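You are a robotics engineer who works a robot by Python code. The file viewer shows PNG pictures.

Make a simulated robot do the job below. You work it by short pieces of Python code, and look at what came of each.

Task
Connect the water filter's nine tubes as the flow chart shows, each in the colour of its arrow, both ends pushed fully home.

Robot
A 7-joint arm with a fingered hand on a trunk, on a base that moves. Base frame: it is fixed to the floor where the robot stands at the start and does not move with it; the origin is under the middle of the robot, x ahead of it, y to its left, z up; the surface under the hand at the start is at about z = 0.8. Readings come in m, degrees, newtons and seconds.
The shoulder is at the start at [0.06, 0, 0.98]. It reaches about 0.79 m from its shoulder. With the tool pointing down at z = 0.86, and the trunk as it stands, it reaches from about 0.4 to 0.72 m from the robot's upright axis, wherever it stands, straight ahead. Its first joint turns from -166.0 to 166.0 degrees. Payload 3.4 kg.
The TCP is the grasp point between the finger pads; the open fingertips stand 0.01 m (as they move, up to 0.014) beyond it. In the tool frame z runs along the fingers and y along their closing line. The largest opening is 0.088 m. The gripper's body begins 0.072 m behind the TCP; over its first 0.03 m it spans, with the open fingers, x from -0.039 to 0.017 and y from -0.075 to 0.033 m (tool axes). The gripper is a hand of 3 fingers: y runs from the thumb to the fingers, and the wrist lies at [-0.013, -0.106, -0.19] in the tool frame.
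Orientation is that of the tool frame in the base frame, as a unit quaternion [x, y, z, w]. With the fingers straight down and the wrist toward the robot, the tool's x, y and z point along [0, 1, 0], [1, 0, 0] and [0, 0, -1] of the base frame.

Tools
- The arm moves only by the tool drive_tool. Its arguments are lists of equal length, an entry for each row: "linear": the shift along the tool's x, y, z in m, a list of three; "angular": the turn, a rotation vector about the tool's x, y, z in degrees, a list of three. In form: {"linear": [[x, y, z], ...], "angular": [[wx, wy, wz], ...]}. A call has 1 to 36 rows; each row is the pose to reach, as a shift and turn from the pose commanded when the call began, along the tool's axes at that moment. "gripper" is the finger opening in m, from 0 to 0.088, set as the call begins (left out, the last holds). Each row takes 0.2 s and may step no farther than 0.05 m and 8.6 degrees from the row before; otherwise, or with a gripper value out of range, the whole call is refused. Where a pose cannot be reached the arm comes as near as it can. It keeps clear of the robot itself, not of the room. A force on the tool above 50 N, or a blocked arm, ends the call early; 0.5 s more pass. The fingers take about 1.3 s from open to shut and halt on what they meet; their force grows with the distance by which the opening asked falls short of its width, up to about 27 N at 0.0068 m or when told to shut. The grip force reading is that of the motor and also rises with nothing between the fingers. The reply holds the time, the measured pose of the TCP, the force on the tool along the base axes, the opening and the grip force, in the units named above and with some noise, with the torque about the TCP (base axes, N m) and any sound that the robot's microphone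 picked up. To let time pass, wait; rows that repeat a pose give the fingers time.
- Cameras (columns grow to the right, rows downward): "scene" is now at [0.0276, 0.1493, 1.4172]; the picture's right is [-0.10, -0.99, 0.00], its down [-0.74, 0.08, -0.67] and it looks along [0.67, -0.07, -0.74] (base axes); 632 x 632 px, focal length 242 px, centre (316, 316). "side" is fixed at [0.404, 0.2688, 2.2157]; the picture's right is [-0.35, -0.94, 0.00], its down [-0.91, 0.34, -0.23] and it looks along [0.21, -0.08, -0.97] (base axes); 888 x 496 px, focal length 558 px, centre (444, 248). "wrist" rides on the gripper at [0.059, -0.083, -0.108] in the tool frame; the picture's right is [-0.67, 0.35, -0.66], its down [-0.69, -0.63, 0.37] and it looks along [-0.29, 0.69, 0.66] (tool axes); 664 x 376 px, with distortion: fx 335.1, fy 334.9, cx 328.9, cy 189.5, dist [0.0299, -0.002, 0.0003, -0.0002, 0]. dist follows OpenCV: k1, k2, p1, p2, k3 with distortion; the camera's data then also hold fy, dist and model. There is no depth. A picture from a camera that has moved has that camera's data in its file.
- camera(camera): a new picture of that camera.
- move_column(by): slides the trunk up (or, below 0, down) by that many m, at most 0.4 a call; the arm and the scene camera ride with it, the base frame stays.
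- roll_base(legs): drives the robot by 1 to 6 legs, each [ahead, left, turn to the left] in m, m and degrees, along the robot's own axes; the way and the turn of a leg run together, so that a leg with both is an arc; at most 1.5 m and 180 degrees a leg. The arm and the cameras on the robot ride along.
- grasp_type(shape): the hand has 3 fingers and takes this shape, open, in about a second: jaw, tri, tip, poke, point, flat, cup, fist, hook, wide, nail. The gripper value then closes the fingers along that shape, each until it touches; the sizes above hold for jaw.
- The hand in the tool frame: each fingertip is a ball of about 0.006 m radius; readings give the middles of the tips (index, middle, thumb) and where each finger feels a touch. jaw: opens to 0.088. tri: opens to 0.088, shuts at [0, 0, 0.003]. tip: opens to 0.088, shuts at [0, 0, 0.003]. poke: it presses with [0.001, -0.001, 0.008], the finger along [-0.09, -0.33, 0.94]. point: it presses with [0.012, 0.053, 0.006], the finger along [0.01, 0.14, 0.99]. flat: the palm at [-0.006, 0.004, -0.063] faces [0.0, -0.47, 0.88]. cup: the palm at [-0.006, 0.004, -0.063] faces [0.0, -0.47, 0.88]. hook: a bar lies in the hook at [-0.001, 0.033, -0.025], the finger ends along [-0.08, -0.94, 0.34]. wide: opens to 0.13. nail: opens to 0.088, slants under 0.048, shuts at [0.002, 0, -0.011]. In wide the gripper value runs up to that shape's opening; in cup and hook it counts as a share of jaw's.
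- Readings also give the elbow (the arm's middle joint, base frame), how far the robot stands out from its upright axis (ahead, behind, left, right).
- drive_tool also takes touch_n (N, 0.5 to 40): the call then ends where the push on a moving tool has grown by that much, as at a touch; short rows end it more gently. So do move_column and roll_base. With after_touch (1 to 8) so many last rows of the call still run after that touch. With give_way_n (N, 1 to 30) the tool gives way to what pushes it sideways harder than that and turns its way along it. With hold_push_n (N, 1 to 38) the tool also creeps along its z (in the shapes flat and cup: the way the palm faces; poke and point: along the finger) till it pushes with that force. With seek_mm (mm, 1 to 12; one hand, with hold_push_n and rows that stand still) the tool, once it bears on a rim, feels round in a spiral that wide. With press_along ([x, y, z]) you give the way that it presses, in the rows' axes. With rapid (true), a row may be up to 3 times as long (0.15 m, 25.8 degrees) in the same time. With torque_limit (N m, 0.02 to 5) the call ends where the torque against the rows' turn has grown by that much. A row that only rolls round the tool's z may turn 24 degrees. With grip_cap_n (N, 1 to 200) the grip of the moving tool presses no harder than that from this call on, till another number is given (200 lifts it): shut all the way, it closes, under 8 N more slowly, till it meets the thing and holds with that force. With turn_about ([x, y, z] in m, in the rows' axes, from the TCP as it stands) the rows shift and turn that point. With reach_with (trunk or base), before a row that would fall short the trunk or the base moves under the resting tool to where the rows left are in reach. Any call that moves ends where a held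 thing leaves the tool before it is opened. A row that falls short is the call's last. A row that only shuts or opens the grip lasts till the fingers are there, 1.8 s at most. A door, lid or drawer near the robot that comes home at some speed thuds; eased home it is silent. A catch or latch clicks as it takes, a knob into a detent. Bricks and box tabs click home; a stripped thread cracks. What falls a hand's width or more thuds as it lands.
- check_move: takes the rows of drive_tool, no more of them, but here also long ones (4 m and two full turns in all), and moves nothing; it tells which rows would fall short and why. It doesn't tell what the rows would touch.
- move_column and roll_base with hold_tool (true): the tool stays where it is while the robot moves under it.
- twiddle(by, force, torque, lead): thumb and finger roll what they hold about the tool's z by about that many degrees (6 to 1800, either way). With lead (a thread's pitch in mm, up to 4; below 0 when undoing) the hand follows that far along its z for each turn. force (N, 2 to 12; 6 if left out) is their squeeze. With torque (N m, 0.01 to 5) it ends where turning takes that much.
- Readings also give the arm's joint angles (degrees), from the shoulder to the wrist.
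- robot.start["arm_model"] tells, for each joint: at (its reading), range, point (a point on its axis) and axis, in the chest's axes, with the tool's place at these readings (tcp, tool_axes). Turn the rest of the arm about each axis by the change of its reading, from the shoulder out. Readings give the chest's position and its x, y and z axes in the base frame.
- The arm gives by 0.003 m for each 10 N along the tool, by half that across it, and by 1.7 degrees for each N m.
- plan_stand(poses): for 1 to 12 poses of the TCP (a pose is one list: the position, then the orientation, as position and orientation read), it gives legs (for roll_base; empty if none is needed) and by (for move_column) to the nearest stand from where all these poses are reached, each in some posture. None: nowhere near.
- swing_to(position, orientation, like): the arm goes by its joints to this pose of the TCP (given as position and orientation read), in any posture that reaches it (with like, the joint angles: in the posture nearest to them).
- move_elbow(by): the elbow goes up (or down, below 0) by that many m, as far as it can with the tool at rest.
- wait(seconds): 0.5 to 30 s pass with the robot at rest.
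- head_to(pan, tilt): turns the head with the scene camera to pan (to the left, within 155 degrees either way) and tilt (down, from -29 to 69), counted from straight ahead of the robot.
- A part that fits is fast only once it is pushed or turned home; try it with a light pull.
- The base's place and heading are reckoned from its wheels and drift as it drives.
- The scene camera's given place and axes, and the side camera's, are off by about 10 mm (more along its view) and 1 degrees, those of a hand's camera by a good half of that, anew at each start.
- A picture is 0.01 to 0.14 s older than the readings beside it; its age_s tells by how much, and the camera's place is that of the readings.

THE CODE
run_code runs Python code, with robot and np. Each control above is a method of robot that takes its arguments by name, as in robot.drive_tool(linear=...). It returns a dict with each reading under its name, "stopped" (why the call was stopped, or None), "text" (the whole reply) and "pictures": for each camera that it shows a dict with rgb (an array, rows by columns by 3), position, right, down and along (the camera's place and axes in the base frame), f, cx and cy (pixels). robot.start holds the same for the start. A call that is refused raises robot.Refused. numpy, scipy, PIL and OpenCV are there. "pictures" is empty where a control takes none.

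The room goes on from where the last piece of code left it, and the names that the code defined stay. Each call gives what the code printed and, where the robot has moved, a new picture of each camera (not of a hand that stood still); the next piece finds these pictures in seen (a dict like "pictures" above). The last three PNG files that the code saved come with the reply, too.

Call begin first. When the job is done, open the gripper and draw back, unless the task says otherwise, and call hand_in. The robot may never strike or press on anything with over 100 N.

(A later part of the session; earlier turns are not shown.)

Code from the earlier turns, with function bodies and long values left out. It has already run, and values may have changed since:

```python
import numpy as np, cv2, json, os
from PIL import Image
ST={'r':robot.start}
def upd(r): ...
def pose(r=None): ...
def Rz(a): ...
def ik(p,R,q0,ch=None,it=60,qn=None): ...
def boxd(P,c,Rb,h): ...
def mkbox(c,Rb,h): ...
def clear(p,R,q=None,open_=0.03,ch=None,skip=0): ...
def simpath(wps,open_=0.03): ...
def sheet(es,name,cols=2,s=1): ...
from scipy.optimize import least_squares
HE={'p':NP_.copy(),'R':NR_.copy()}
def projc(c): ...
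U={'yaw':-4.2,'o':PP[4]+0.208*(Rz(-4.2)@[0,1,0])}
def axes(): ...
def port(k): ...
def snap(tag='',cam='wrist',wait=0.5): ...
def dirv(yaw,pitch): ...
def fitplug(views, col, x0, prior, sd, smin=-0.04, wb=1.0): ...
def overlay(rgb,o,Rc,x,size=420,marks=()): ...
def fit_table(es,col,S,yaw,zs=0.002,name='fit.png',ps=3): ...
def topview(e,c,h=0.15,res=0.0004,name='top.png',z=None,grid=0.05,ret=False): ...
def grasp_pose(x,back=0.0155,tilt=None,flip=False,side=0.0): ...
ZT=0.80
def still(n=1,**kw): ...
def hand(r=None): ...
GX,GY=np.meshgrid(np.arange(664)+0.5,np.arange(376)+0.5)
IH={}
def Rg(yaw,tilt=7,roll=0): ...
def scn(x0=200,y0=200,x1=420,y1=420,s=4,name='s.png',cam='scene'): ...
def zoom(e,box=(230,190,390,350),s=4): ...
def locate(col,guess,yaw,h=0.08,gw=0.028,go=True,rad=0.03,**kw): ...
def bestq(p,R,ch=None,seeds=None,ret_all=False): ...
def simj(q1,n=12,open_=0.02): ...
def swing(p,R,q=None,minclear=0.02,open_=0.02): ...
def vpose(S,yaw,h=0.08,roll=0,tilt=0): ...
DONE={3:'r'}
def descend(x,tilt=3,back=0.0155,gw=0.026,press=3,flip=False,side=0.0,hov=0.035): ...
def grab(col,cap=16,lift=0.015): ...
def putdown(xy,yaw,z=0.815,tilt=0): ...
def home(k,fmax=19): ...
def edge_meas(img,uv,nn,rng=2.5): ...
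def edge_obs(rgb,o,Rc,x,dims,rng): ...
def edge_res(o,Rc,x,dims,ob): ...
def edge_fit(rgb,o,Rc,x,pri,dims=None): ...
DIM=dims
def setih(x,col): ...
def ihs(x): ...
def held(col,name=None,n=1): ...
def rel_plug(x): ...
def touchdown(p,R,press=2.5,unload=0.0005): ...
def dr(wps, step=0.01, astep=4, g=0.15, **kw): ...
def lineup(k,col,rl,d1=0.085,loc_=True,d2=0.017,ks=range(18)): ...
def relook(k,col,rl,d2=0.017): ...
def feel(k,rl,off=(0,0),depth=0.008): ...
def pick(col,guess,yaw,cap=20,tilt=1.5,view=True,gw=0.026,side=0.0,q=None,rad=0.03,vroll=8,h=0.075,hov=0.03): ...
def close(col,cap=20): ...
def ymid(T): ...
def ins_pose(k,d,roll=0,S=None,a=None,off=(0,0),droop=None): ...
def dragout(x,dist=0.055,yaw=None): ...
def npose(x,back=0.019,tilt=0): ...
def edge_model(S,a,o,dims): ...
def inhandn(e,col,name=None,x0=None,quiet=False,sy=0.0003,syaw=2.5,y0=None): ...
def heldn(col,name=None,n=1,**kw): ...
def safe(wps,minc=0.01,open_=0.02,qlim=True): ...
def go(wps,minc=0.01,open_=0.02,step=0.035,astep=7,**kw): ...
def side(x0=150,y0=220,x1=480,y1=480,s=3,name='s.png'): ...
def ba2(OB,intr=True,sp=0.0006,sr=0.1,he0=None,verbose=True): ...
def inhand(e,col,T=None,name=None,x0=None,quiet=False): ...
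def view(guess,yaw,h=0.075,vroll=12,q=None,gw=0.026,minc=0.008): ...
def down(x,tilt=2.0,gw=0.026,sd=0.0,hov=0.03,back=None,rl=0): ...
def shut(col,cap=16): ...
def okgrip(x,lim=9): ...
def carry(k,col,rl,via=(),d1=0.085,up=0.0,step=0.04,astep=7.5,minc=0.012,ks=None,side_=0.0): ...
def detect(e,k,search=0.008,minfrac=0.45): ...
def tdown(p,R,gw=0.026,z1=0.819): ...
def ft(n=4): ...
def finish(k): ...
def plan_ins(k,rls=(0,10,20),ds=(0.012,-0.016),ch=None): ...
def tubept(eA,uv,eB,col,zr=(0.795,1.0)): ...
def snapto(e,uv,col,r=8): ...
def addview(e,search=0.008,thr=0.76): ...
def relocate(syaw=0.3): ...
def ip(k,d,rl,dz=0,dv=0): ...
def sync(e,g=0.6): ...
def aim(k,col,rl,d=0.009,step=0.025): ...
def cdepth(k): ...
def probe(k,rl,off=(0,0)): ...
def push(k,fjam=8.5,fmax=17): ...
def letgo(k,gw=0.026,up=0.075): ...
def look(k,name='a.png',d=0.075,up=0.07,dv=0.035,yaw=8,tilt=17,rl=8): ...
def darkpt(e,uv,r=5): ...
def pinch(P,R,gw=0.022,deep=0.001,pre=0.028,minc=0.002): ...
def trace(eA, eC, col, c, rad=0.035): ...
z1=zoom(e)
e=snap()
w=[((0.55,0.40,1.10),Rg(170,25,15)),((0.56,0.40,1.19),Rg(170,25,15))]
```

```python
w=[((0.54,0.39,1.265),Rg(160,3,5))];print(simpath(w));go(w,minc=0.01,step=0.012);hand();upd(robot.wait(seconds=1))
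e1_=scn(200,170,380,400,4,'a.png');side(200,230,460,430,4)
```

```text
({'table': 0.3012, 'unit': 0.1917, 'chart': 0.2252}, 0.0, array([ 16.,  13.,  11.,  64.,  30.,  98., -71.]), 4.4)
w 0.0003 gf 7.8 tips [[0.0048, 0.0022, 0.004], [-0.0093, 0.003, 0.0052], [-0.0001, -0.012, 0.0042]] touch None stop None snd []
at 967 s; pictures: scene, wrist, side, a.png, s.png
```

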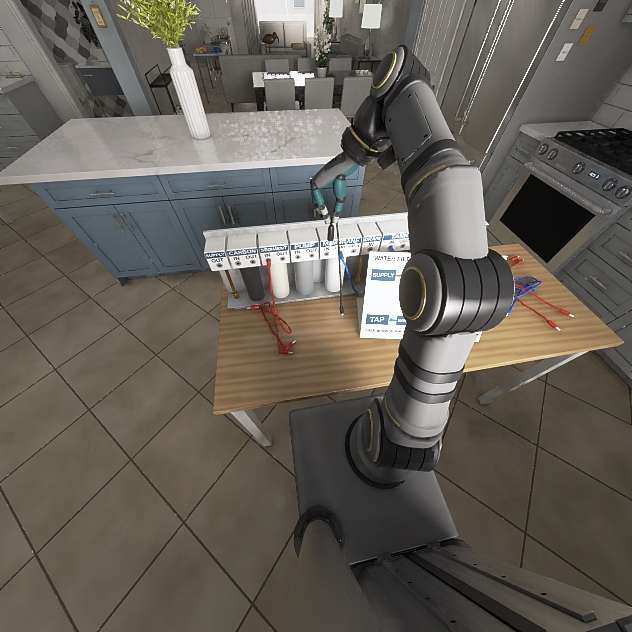

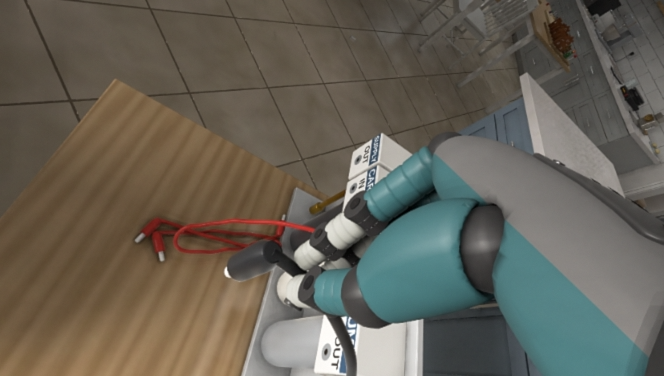

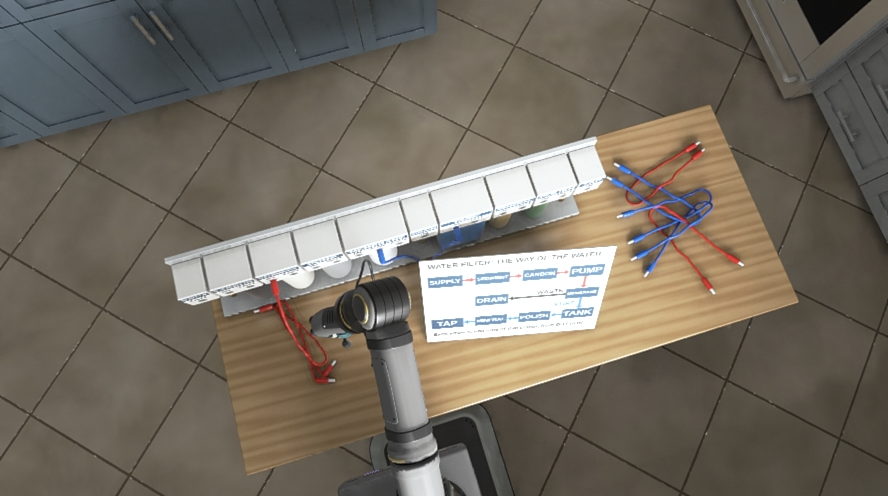

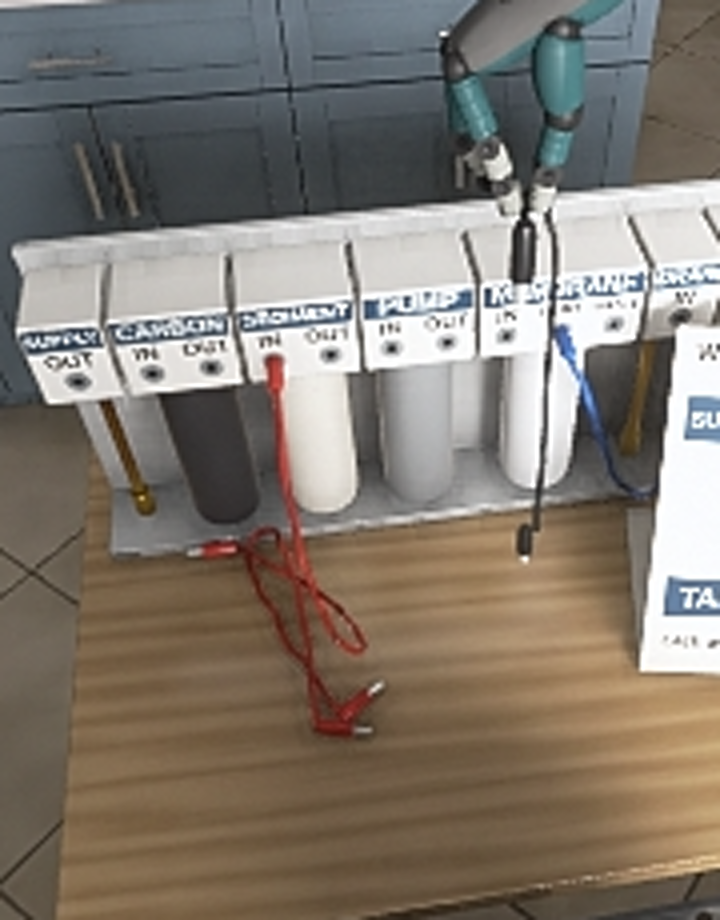

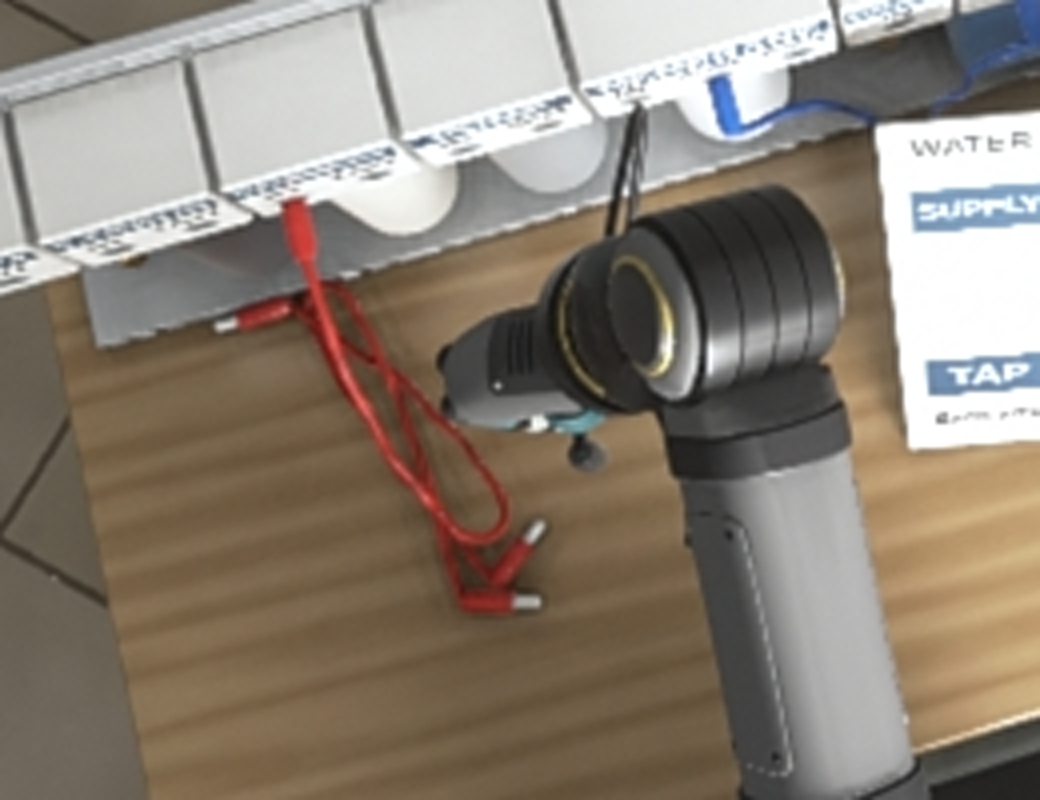

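```python
w=[((0.47,0.44,1.17),Rg(145,10,15)),((0.43,0.46,1.02),Rg(140,10,20)),((0.425,0.465,0.92),Rg(140,5,22))];print(simpath(w));go(w,minc=0.01,step=0.015);hand()
side(230,230,490,450,4)
```

```text
({'table': 0.1066, 'unit': 0.2259, 'chart': 0.2314}, 0.0, array([  5.,   8.,  21., 135.,  20.,  29., -52.]), 11.8)
w 0.0003 gf 7.7 tips [[0.0048, 0.0022, 0.004], [-0.0093, 0.003, 0.0052], [-0.0001, -0.012, 0.0042]] touch None stop None snd []
at 976 s; pictures: scene, wrist, side, s.png
```

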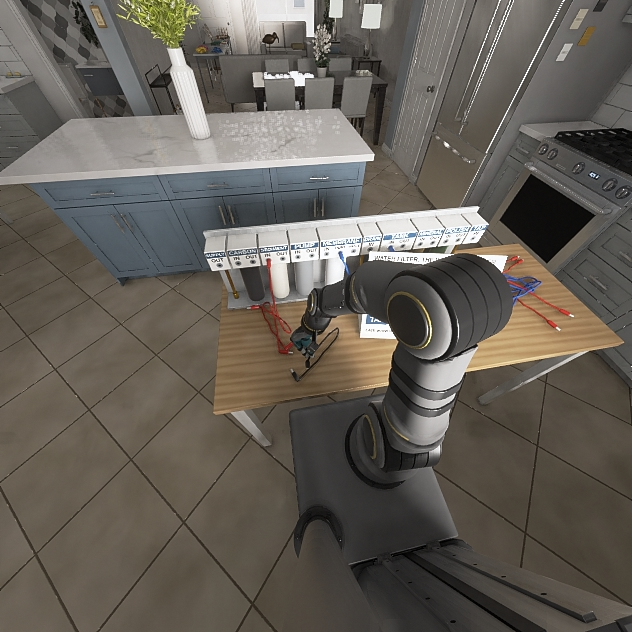

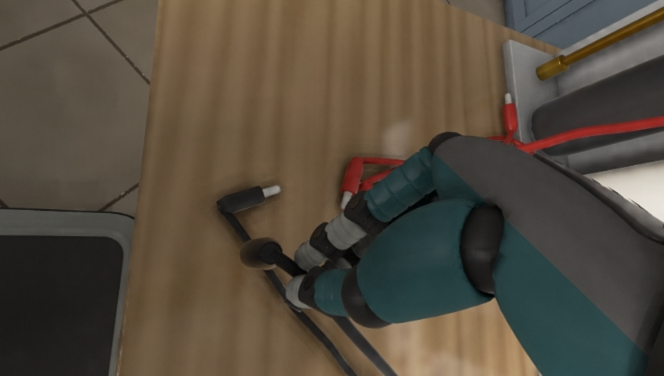

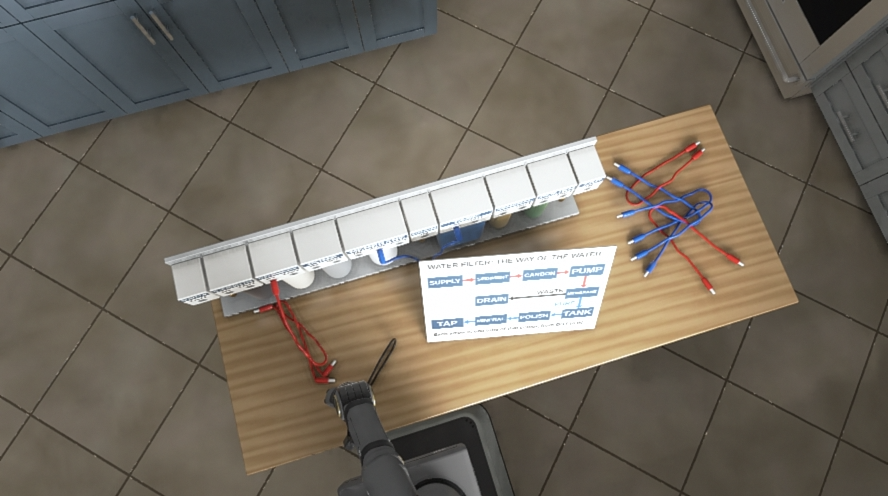

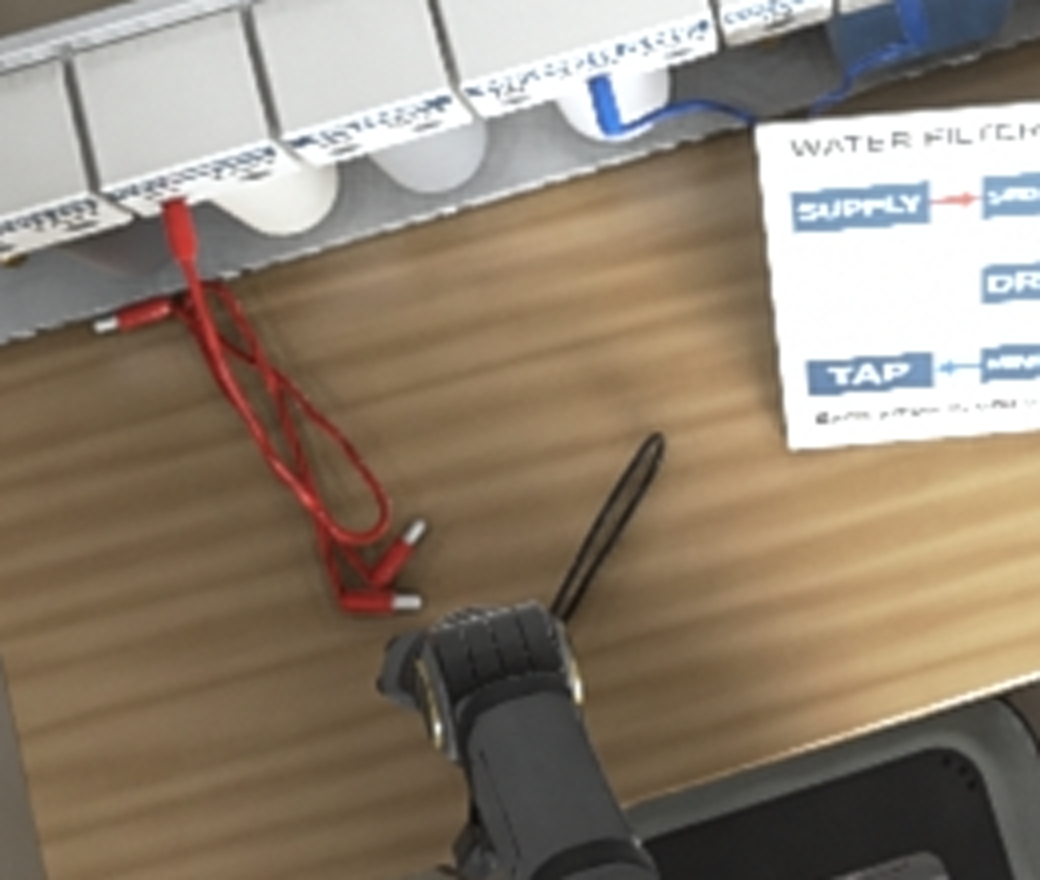

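```python
w=[((0.485,0.435,0.865),Rg(138,5,22)),((0.52,0.415,0.83),Rg(135,3,22)),((0.545,0.39,0.817),Rg(135,2,22))];print(simpath(w));go(w,minc=0.002,step=0.012);hand()
e=snap();topview(e,(0.50,0.44),0.1,0.0003);side(230,230,490,450,4)
```

```text
({'table': 0.0041, 'unit': 0.1125, 'chart': 0.0865}, 0.0, array([  8.,  42.,  11., 108.,  13.,  23., -59.]), 14.5)
w 0.0003 gf 8.5 tips [[0.0045, 0.0018, 0.0029], [-0.0093, 0.003, 0.0052], [-0.0001, -0.012, 0.0042]] touch None stop None snd []
at 981 s; pictures: scene, wrist, side, top.png, s.png
```

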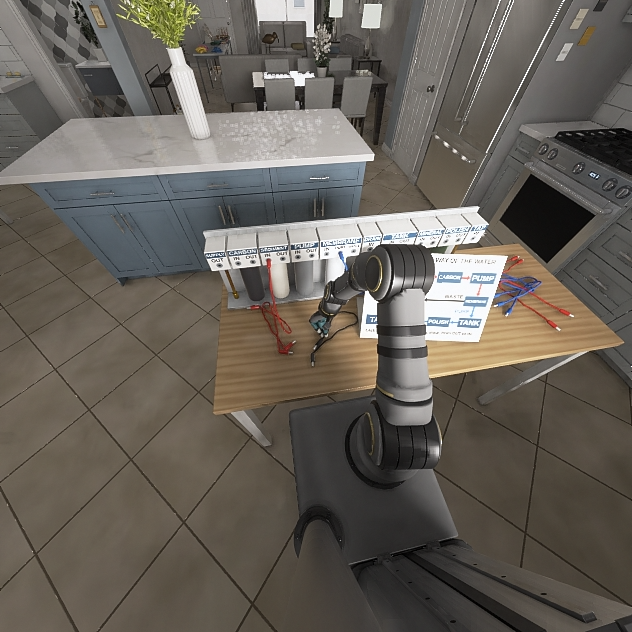

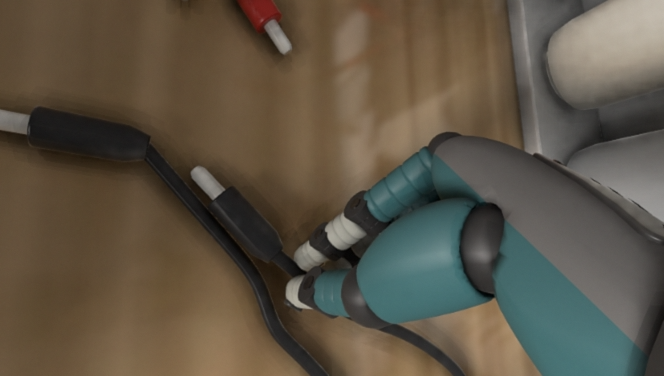

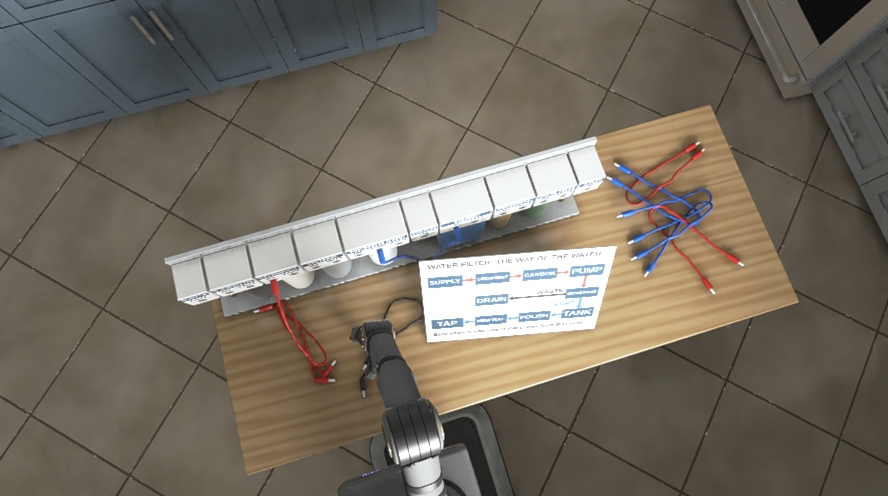

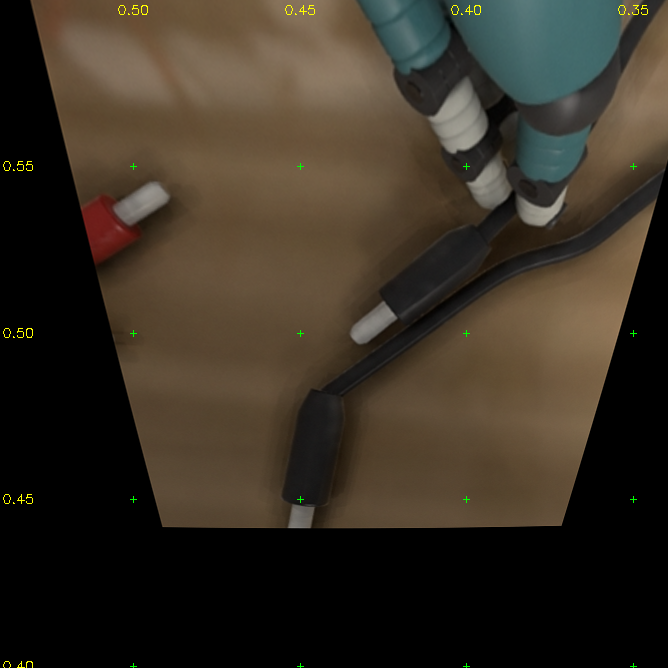

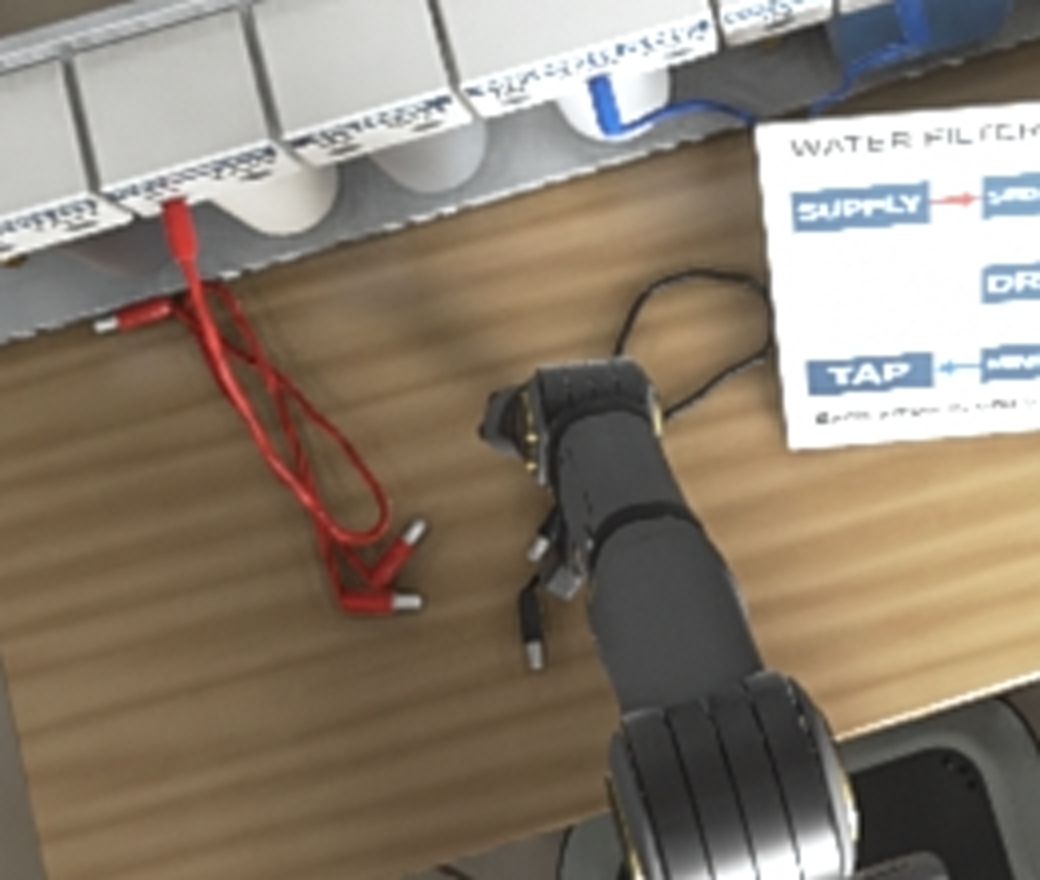

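```python
go(((0.565,0.392,0.816),Rg(120,2,22)),minc=0.002,step=0.01)
still(3,gripper=0.024);p,R=pose();go([(p-R[:,2]*0.03,R),((0.53,0.39,0.89),Rg(135,2,20))],minc=0.002,step=0.015)
e=snap();topview(e,(0.50,0.44),0.1,0.0003);side(230,230,490,450,4)
```

```text
at 987 s; pictures: scene, wrist, side, top.png, s.png
```

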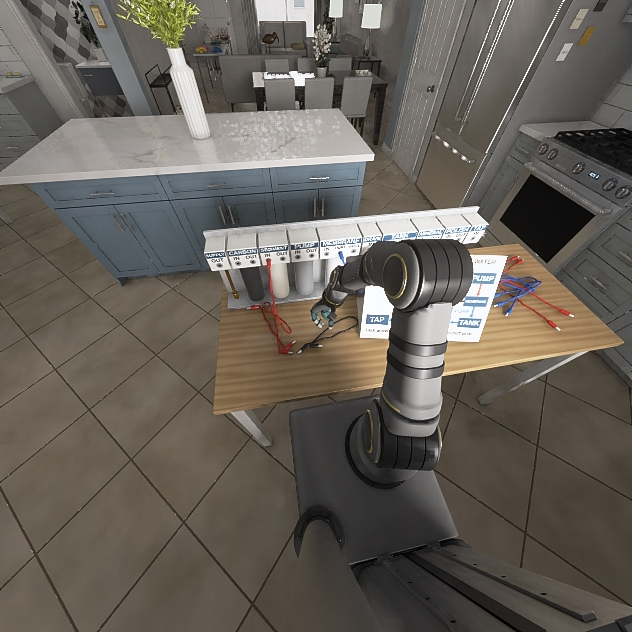

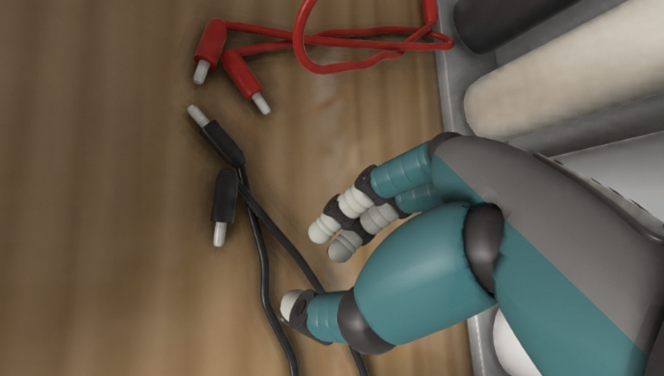

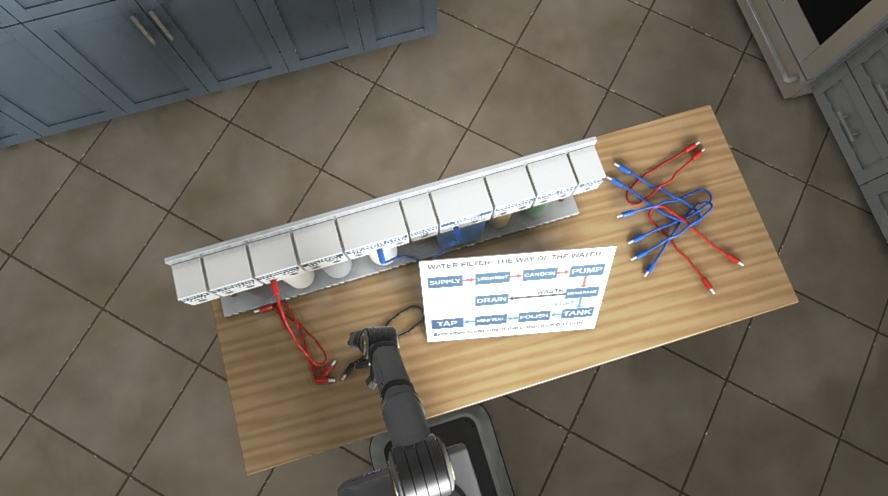

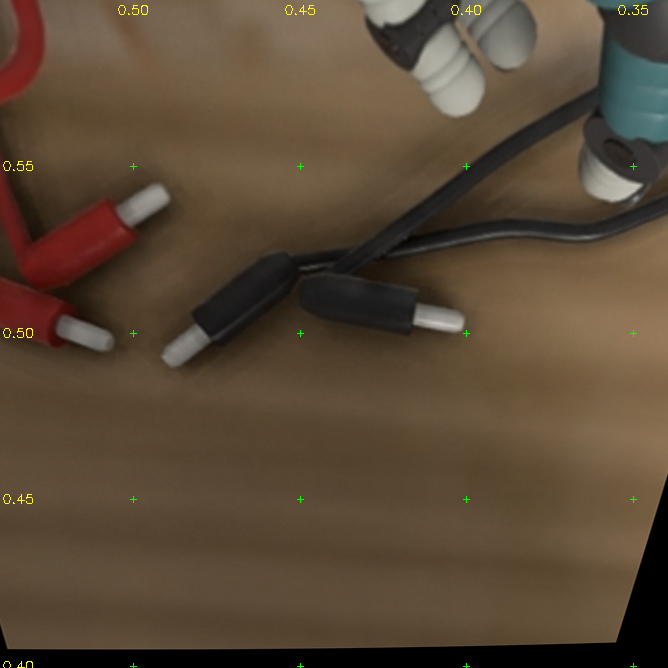

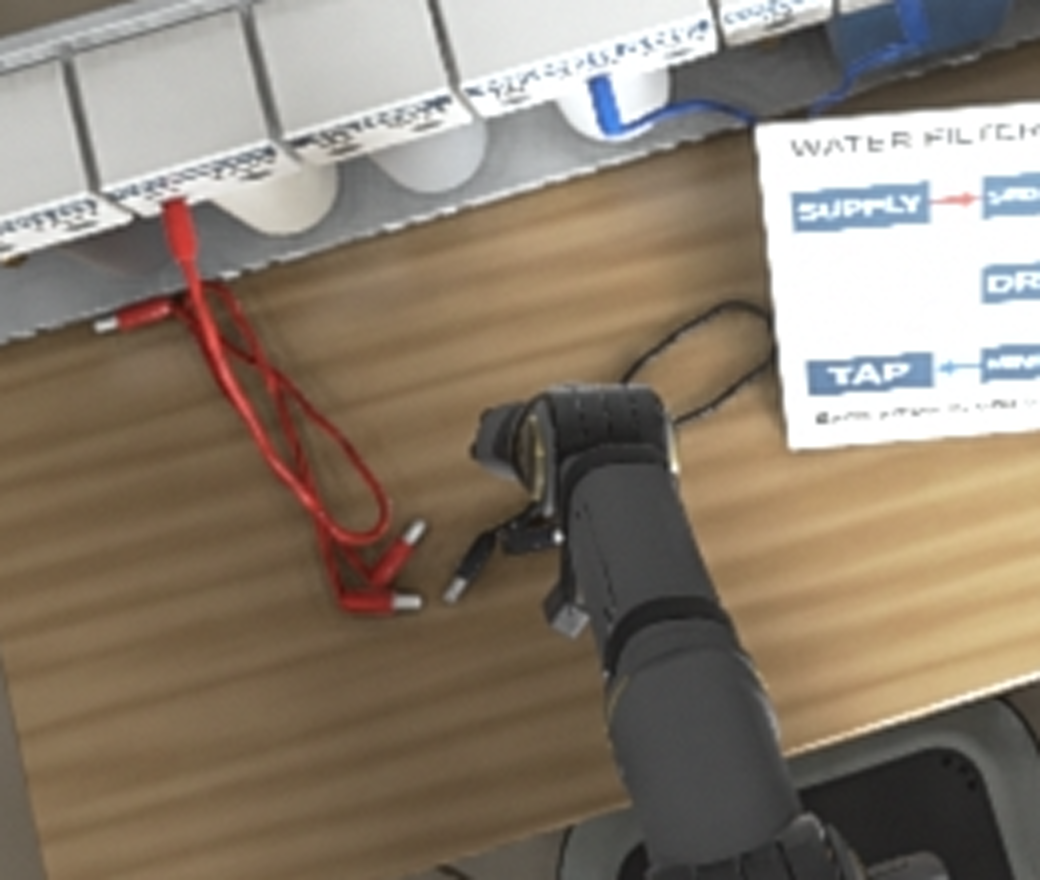

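```python
S0=np.array([0.017,0.0,0.004]);a0=dirv(0,2);plan_ins(9,rls=(-10,0,10),ds=(0.012,-0.016));plan_ins(10,rls=(0,10,20),ds=(0.004,-0.016))
w=vpose((0.501,0.479),130,0.075,12);print(bestq(*w,ret_all=True)[:2]);print(bestq((0.5116,0.466,0.81),Rg(130,3,0),ret_all=True)[:3])
view((0.501,0.479),130,vroll=12)
x=locate('k',(0.501,0.479),130,go=False,rad=0.012);print(ST['r']['joint angles'])
p,R=grasp_pose(x,0.0155,3.5);print(simpath([(p+[0,0,0.03],R),(p,R)]))
```

```text
9 -10 [(0.012, [-20.0, 46.0, -25.0, 67.0, -31.0, 73.0, 103.0], 0.0277, -0.0014), (-0.016, [-17.0, 54.0, -24.0, 53.0, -29.0, 77.0, 100.0], -0.0002, 0.0184)]
9 0 [(0.012, [-16.0, 44.0, -23.0, 66.0, -22.0, 71.0, 97.0], 0.0276, -0.0056), (-0.016, [-12.0, 52.0, -22.0, 52.0, -20.0, 77.0, 94.0], -0.0004, 0.0173)]
9 10 [(0.012, [-10.0, 42.0, -21.0, 65.0, -14.0, 71.0, 90.0], 0.0276, -0.0085), (-0.016, [-7.0, 51.0, -19.0, 50.0, -12.0, 77.0, 89.0], -0.0004, 0.0184)]
10 0 [(0.004, [-8.0, 46.0, -22.0, 62.0, -22.0, 69.0, 91.0], 0.0196, 0.0094), (-0.016, [-6.0, 52.0, -21.0, 51.0, -21.0, 73.0, 89.0], -0.0004, 0.029)]
10 10 [(0.004, [-2.0, 46.0, -19.0, 59.0, -13.0, 71.0, 84.0], 0.0196, 0.0112), (-0.016, [0.0, 53.0, -18.0, 47.0, -12.0, 75.0, 83.0], -0.0004, 0.0306)]
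10 20 [(0.004, [4.0, 47.0, -16.0, 54.0, -4.0, 74.0, 77.0], 0.0196, 0.0142), (-0.016, [6.0, 55.0, -15.0, 41.0, -4.0, 80.0, 77.0], -0.0004, 0.033)]
[(2.1020138061536815, array([-12.1943,  22.2451,  -5.9896, 125.0295,  55.1882,  20.3715, -86.228 ])), (2.1179183268204165, array([ -7.9252,  22.1368,  -1.4598, 125.0328,  51.8844,  19.2472, -83.7703]))]
[(4.524588367194047, array([ -29.7847,   40.9761,  -23.2498,  128.6441,  121.5191,   39.3941, -143.375 ])), (5.841024644173096, array([  -4.9656,   37.8269,    1.088 ,  128.6523,  123.4378,   27.6145, -156.8677])), (8.455330099678072, array([ 36.6664,  49.6541,  41.7578, 128.632 ,  -4.0442, -10.9923, -50.2569]))]
found [  1.7758   0.501    0.4775 132.    ]
plug [  0.5018   0.4789   0.8017 129.9895   4.2207] rms 0.155
[16.3, 23.7, 24.0, 124.8, 25.5, 14.9, -62.2]
({'table': -0.002, 'unit': 0.1591, 'chart': 0.1364}, 0.0002, array([ 43.,  57.,  48., 128.,  24., -12., -85.]), 16.9)
at 989 s; pictures: scene, wrist, side, fit.png
```

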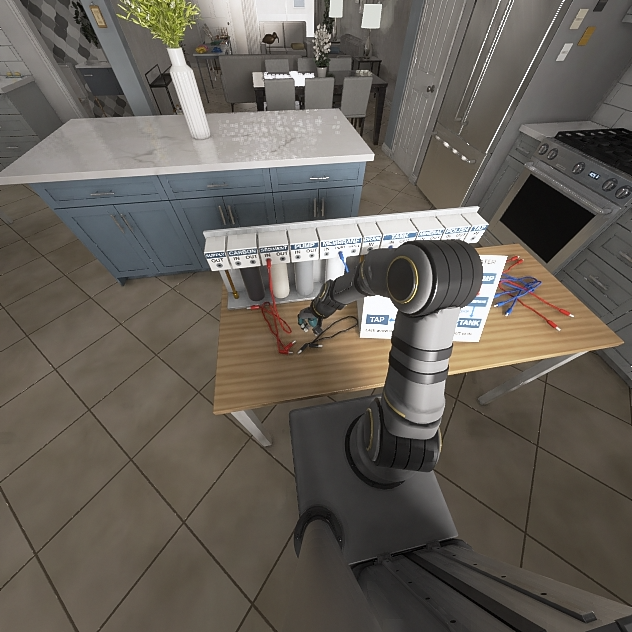

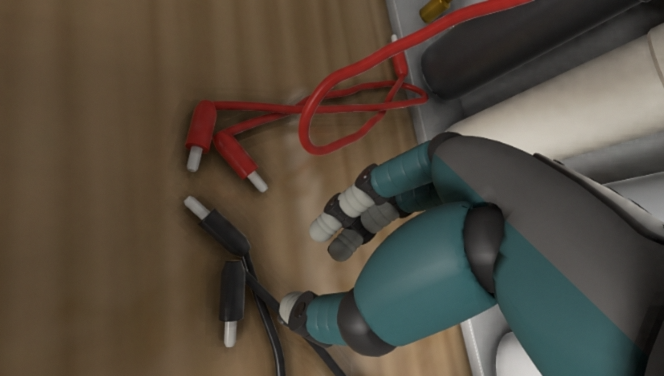

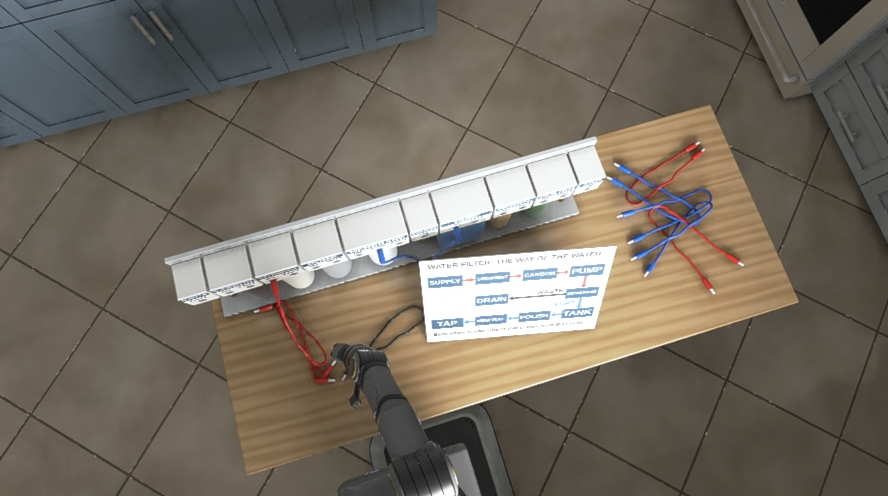

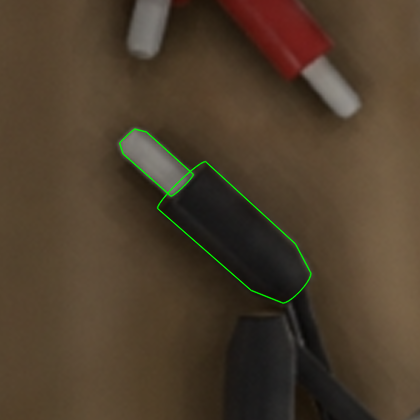

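```python
def hand_spheres(open_=0.03):
    h=open_/2+0.006;L=[]
    for x0_,x1_,x2_,x3_ in((0.005,0.005,0.0045,0.004),(-0.009,-0.011,-0.0135,-0.016)):
        L+=[((x0_,h,0.003),0.007),((x1_,h+0.009,-0.018),0.0085),((x2_,h+0.017,-0.042),0.0095),((x3_,0.026,-0.07),0.012)]
    L+=[((0,-h,0.003),0.007),((0,-h-0.008,-0.018),0.009),((0,-max(h+0.006,0.028),-0.042),0.012),((0,-0.035,-0.07),0.016)]
    L+=[((-0.011,0.005,-0.095),0.028),((-0.011,-0.045,-0.10),0.031),((-0.013,-0.064,-0.134),0.045),((-0.013,-0.085,-0.162),0.048),((-0.013,-0.106,-0.19),0.06),((0.059,-0.083,-0.112),0.024),((0.035,-0.078,-0.125),0.015)]
    return np.array([l[0] for l in L]),np.array([l[1] for l in L])
def plugclear(p,R,open_=0.01,skip=()):
    C,rad=hand_spheres(open_);P_=np.array(p)+C@R.T;N,V,Z=axes();out={}
    for k in DONE:
        if k not in skip: out[k]=round(float((boxd(P_,*mkbox(port(k)-N*0.017,Rz(U['yaw']),(0.017,0.001,0.001)))-rad-0.006).min()),4)
    return {k:v for k,v in out.items() if v<0.03}
for rl in (-10,-18,-25):
    for d in (0.008,0.003,-0.016):
        p,R=ins_pose(9,d,rl,S0,a0);q=bestq(p,R);print(rl,d,q.round(0),clear(p,R,q,0.01),plugclear(p,R),plugclear(p,R,0.024))
x=locate('k',(0.501,0.479),130,go=False,rad=0.012,zs=0.0003,ps=0.5)
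p,R=grasp_pose(x,0.0155,3.5);qg=ik(p,R,[-30,41,-23,128,121,39,-143])[0];qh=ik(p+[0,0,0.06],R,qg)[0];print(qg,qh,simj(qh,20,0.026)[0])
```

```text
-10 0.008 [-20.  47. -25.  65. -30.  73. 103.] {'table': 0.2196, 'unit': 0.0273, 'chart': 0.0037} {8: 0.0154} {8: 0.0096}
-10 0.003 [-19.  48. -25.  63. -30.  74. 102.] {'table': 0.2196, 'unit': 0.0223, 'chart': 0.0062} {8: 0.0147} {8: 0.0087}
-10 -0.016 [-17.  54. -24.  53. -29.  77. 100.] {'table': 0.2196, 'unit': 0.0033, 'chart': 0.0207} {8: 0.0146} {8: 0.0087}
-18 0.008 [-23.  50. -26.  65. -37.  75. 107.] {'table': 0.2181, 'unit': 0.0131, 'chart': 0.01} {8: 0.0117} {8: 0.0054}
-18 0.003 [-22.  51. -26.  63. -36.  76. 107.] {'table': 0.2181, 'unit': 0.0131, 'chart': 0.0122} {8: 0.0109} {8: 0.0044}
-18 -0.016 [-20.  56. -25.  53. -35.  79. 104.] {'table': 0.2181, 'unit': 0.0033, 'chart': 0.0243} {8: 0.0108} {8: 0.0043}
-25 0.008 [-26.  53. -28.  65. -41.  77. 111.] {'table': 0.2168, 'unit': -0.0016, 'chart': 0.0137} {8: 0.0088} {8: 0.0022}
-25 0.003 [-25.  54. -27.  63. -41.  78. 110.] {'table': 0.2168, 'unit': -0.0016, 'chart': 0.0164} {8: 0.0078} {8: 0.0009}
-25 -0.016 [-22.  59. -27.  53. -40.  81. 107.] {'table': 0.2168, 'unit': -0.0016, 'chart': 0.0282} {8: 0.0078} {8: 0.0008}
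found [  1.7745   0.501    0.4775 132.    ]
plug [  0.5003   0.4781   0.8068 128.3499   0.2299] rms 0.195
[ -29.8342   40.8325  -23.1001  129.2145  122.9807   39.2071 -143.0991] [ -30.242    26.5454  -24.5248  132.9846  108.0137   32.5817 -130.7087] {'table': 0.0514, 'unit': 0.1509, 'chart': 0.1556}
at 989 s; pictures: scene, wrist, side, fit.png
```

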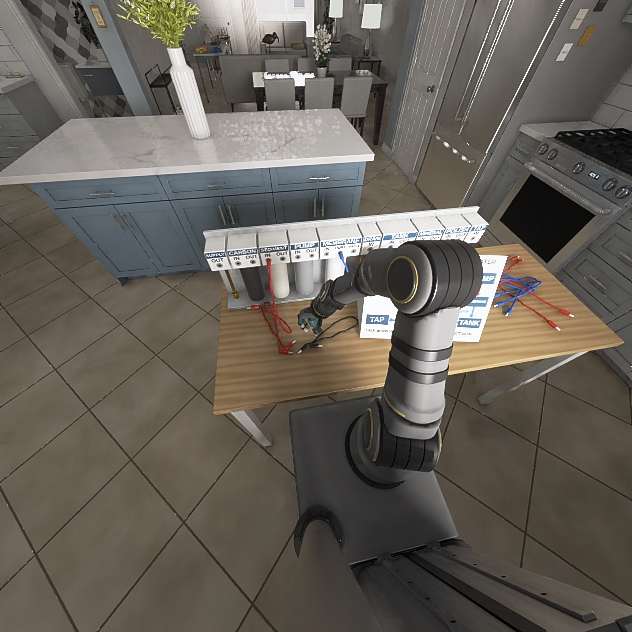

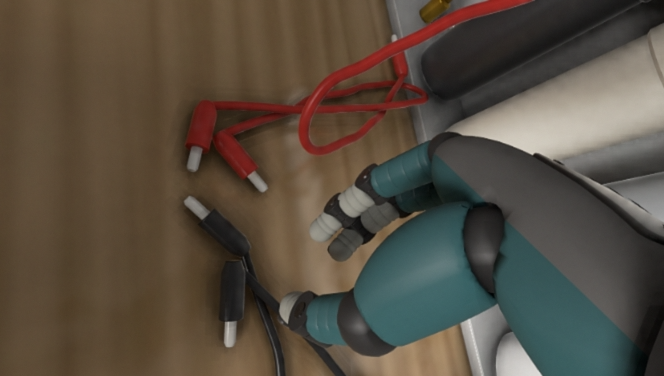

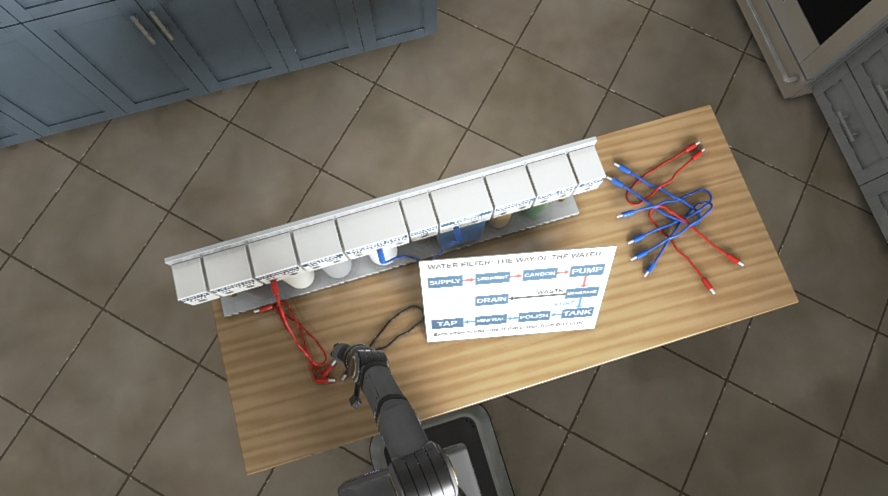

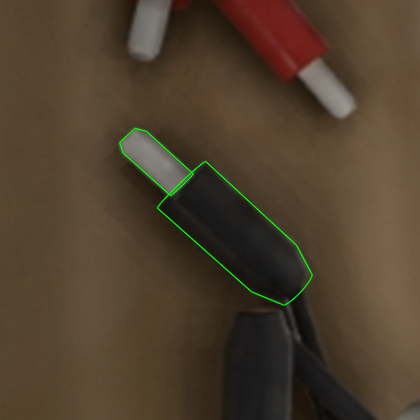

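```python
swing(p+[0,0,0.07],R,qh)
e=snap();x2=fit_table([e],'k',x[:2],x[3],zs=0.0003,ps=0.5)
ok=down(x2,tilt=3.5,back=0.016,gw=0.022)
if ok: x=shut('k')
```

```text
t 991.1 p [0.5102 0.4664 0.8792] x [-0.618  0.784  0.062] z [-0.039  0.048 -0.998] F [0.0, -0.1, -0.1] w 0.0245 gf 0.1 q [-27.8, 23.4, -22.4, 133.3, 103.7, 30.6, -127.4] stop None
plug [  0.501    0.4785   0.8066 128.1363   0.5747] rms 0.229
down at 0.8099 q [-26.9, 39.9, -20.8, 128.6, 121.8, 37.7, -143.4]
  ih tip [31.3  3.   5.1] yaw 12.3 pitch 11.8 z0 -1.5 Sx 16.9 ty 3.2 res 0.31 w 0.82
w 0.0106 gf 16.1 tips [[0.0048, 0.0111, 0.0029], [-0.0106, 0.0099, 0.0033], [0.0014, -0.0116, 0.0017]] touch [[0.0051, 0.0069, 0.0033], [-0.0092, 0.0061, 0.0034], [0.0, -0.0069, 0.0025]] stop None snd []
at 998 s; pictures: scene, wrist, side, fit.png, ih.png
```

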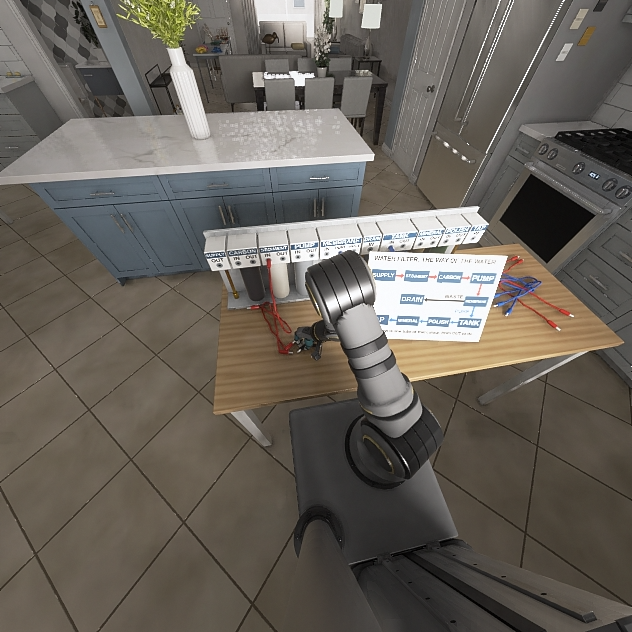

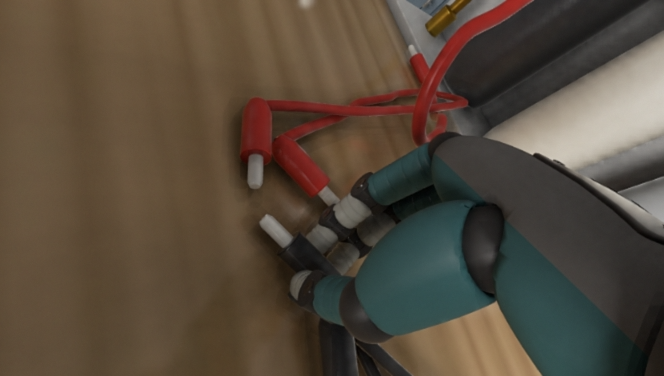

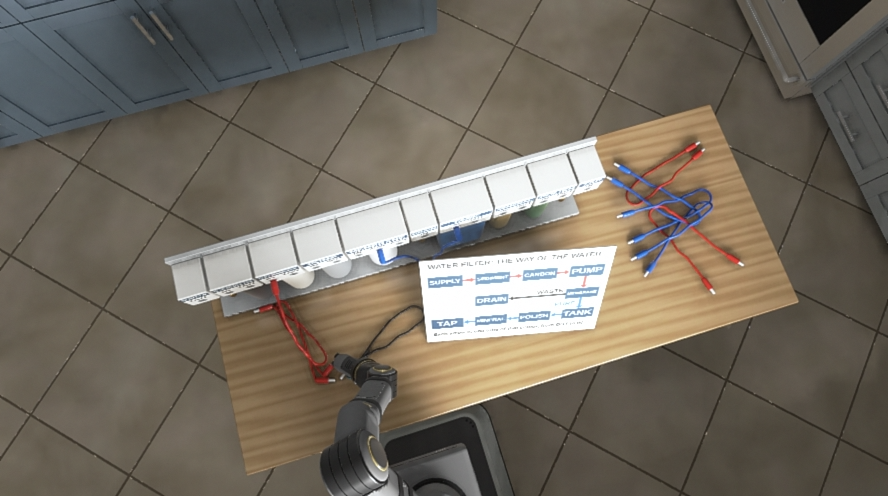

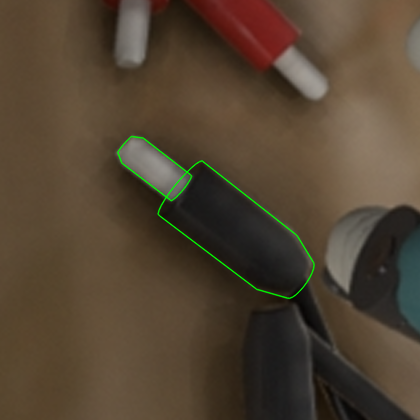

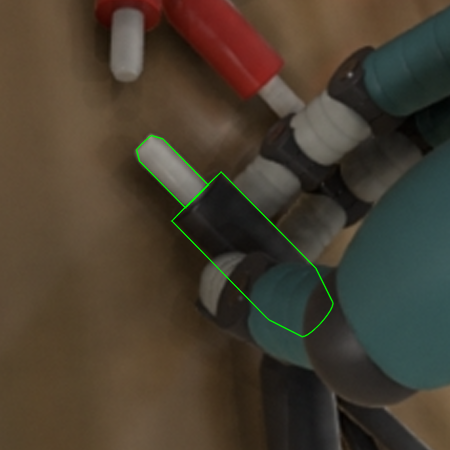

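```python
def touches(n):
    Ts=[]
    for i in range(n):
        t=upd(robot.wait(seconds=0.5)).get('touch')
        if t and all(a is not None for a in t): Ts.append(t)
    return Ts
def inhand(e,col,T=None,name=None,x0=None,quiet=False,n=1):
    y0=-0.0012 if T is None else ymid(T)
    ty=0 if T is None else np.degrees(np.arctan2(T[0,1]-T[1,1],T[0,0]-T[1,0]))
    zt=0.003 if T is None else T[:,2].mean();xt=-0.001 if T is None else T[:,0].mean()
    x0=np.array([0.0155,y0,0.004,0,2]) if x0 is None else np.array(x0)
    o,Rc=HE['p'],HE['R'];rgb=e['pic']['rgb']
    a1=projc((np.array([x0[0]-0.0075,y0,0.003])-o)@Rc);a2=projc((np.array([0.03,y0,0.003])-o)@Rc);d=(a2-a1)/np.linalg.norm(a2-a1)
    mask=((GX-a1[0])*d[0]+(GY-a1[1])*d[1])>0
    ft=np.array(e['r']['fingertips'])
    for c,rad in((ft[0],0.0075),(ft[2],0.008)):
        uv=projc((c-o)@Rc);mask&=np.hypot(GX-uv[0],GY-uv[1])>rad*335/((c-o)@Rc)[2]
    xr,rms=fitplug([(rgb,o,Rc,mask)],col,x0,np.r_[0.016,y0,0.003,x0[3]*0.5+ty*0.5,3],np.array([0.02,0.0003,0.004,1.5,10]),wb=0.4 if col=='k' else 1)
    k=0.25 if col=='k' else 0.7;sy=k*np.hypot(3/np.sqrt(n),1.0)
    pri=lambda x:[(x[1]-np.tan(np.radians(x[3]))*x[0]-y0)/(0.0002*k),(x[3]-ty+TYB)/sy,(x[2]-np.tan(np.radians(x[4]))*(x[0]-xt)-zt)/(0.0015*k)]
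    best=None
    for xi in [xr,x0]:
        x,ob,r=edge_fit(rgb,o,Rc,xi,pri);c=np.sum(np.log1p((r/0.3)**2))+np.sum(1-ob[2])*1.0+0.5*np.sum(np.square(pri(x)))
        if best is None or c<best[0]: best=(c,x,r,ob)
    c,x,r,ob=best;setih(x,col);IH['w']=ob[2].mean();IH['res']=np.sqrt(np.mean(r**2));IH['off']=T is None
    if name: Image.fromarray(overlay(rgb,o,Rc,x,450)).save(name)
    if not quiet: print('  ih',ihs(x),'ty %.1f y0 %.1f zt %.1f'%(ty,y0*1000,zt*1000),'res %.2f w %.2f'%(IH['res'],IH['w']))
    return x
def edge_fit(rgb,o,Rc,x,pri,dims=None):
    dims=DIM if dims is None else dims;x=np.array(x,float);sc=np.array([1e-3]*3+[1,1.])
    for rng in(2.5,1.8,1.5):
        ob=edge_obs(rgb,o,Rc,x,dims,rng)
        def f(y):
            r=edge_res(o,Rc,y*sc,dims,ob)/0.2;return np.r_[np.sign(r)*1.5*np.sqrt(np.log1p((r/1.5)**2)),pri(y*sc)]
        s=least_squares(f,x/sc);x=s.x*sc
    return x,ob,edge_res(o,Rc,x,dims,ob)
def held(col,name=None,n=1,nt=0):
    Ts=touches(nt);es=[snap('held') for i in range(n)];Ts+=[e['r']['touch'] for e in es if e['r'].get('touch') and all(a is not None for a in e['r']['touch'])]
    t=es[-1]['r'].get('touch')
    if not t or t[2] is None: print('NOT HELD',t,es[-1]['r']['width']);return None,es[-1]
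    if len(Ts)<n+nt: print('finger off',t)
    T=np.mean(Ts,0) if Ts else None;IH['T']=T;xp=IH.get('x')
    xs=[inhand(e,col,T,name=name if e is es[-1] else None,x0=xp,n=max(len(Ts),1),quiet=e is not es[-1]) for e in es]
    x=np.mean(xs,0);setih(x,col);return x,es[-1]
TYB=0.0
IH['x']=np.array([0.016,-0.001,0.004,0,3]);x,e=held('k','ih.png',1,6);print(IH['T']*1000);rel_plug(np.r_[x2[:2],ZT+0.0068,x2[3],0])
```

```text
ih tip [31.2  2.5  5.9] yaw 5.1 pitch 5.3 z0 3.0 Sx 16.4 ty 4.7 y0 -0.3 zt 2.7 res 0.26 w 0.79
[[ 4.8714  7.      3.1286]
 [-9.1143  5.8429  2.7714]
 [-0.0143 -7.1143  2.2   ]]
in tool: S [17.3 -2.7  5.1] yaw 0.0 pitch 3.5
at 1002 s; pictures: scene, wrist, side, ih.png
```

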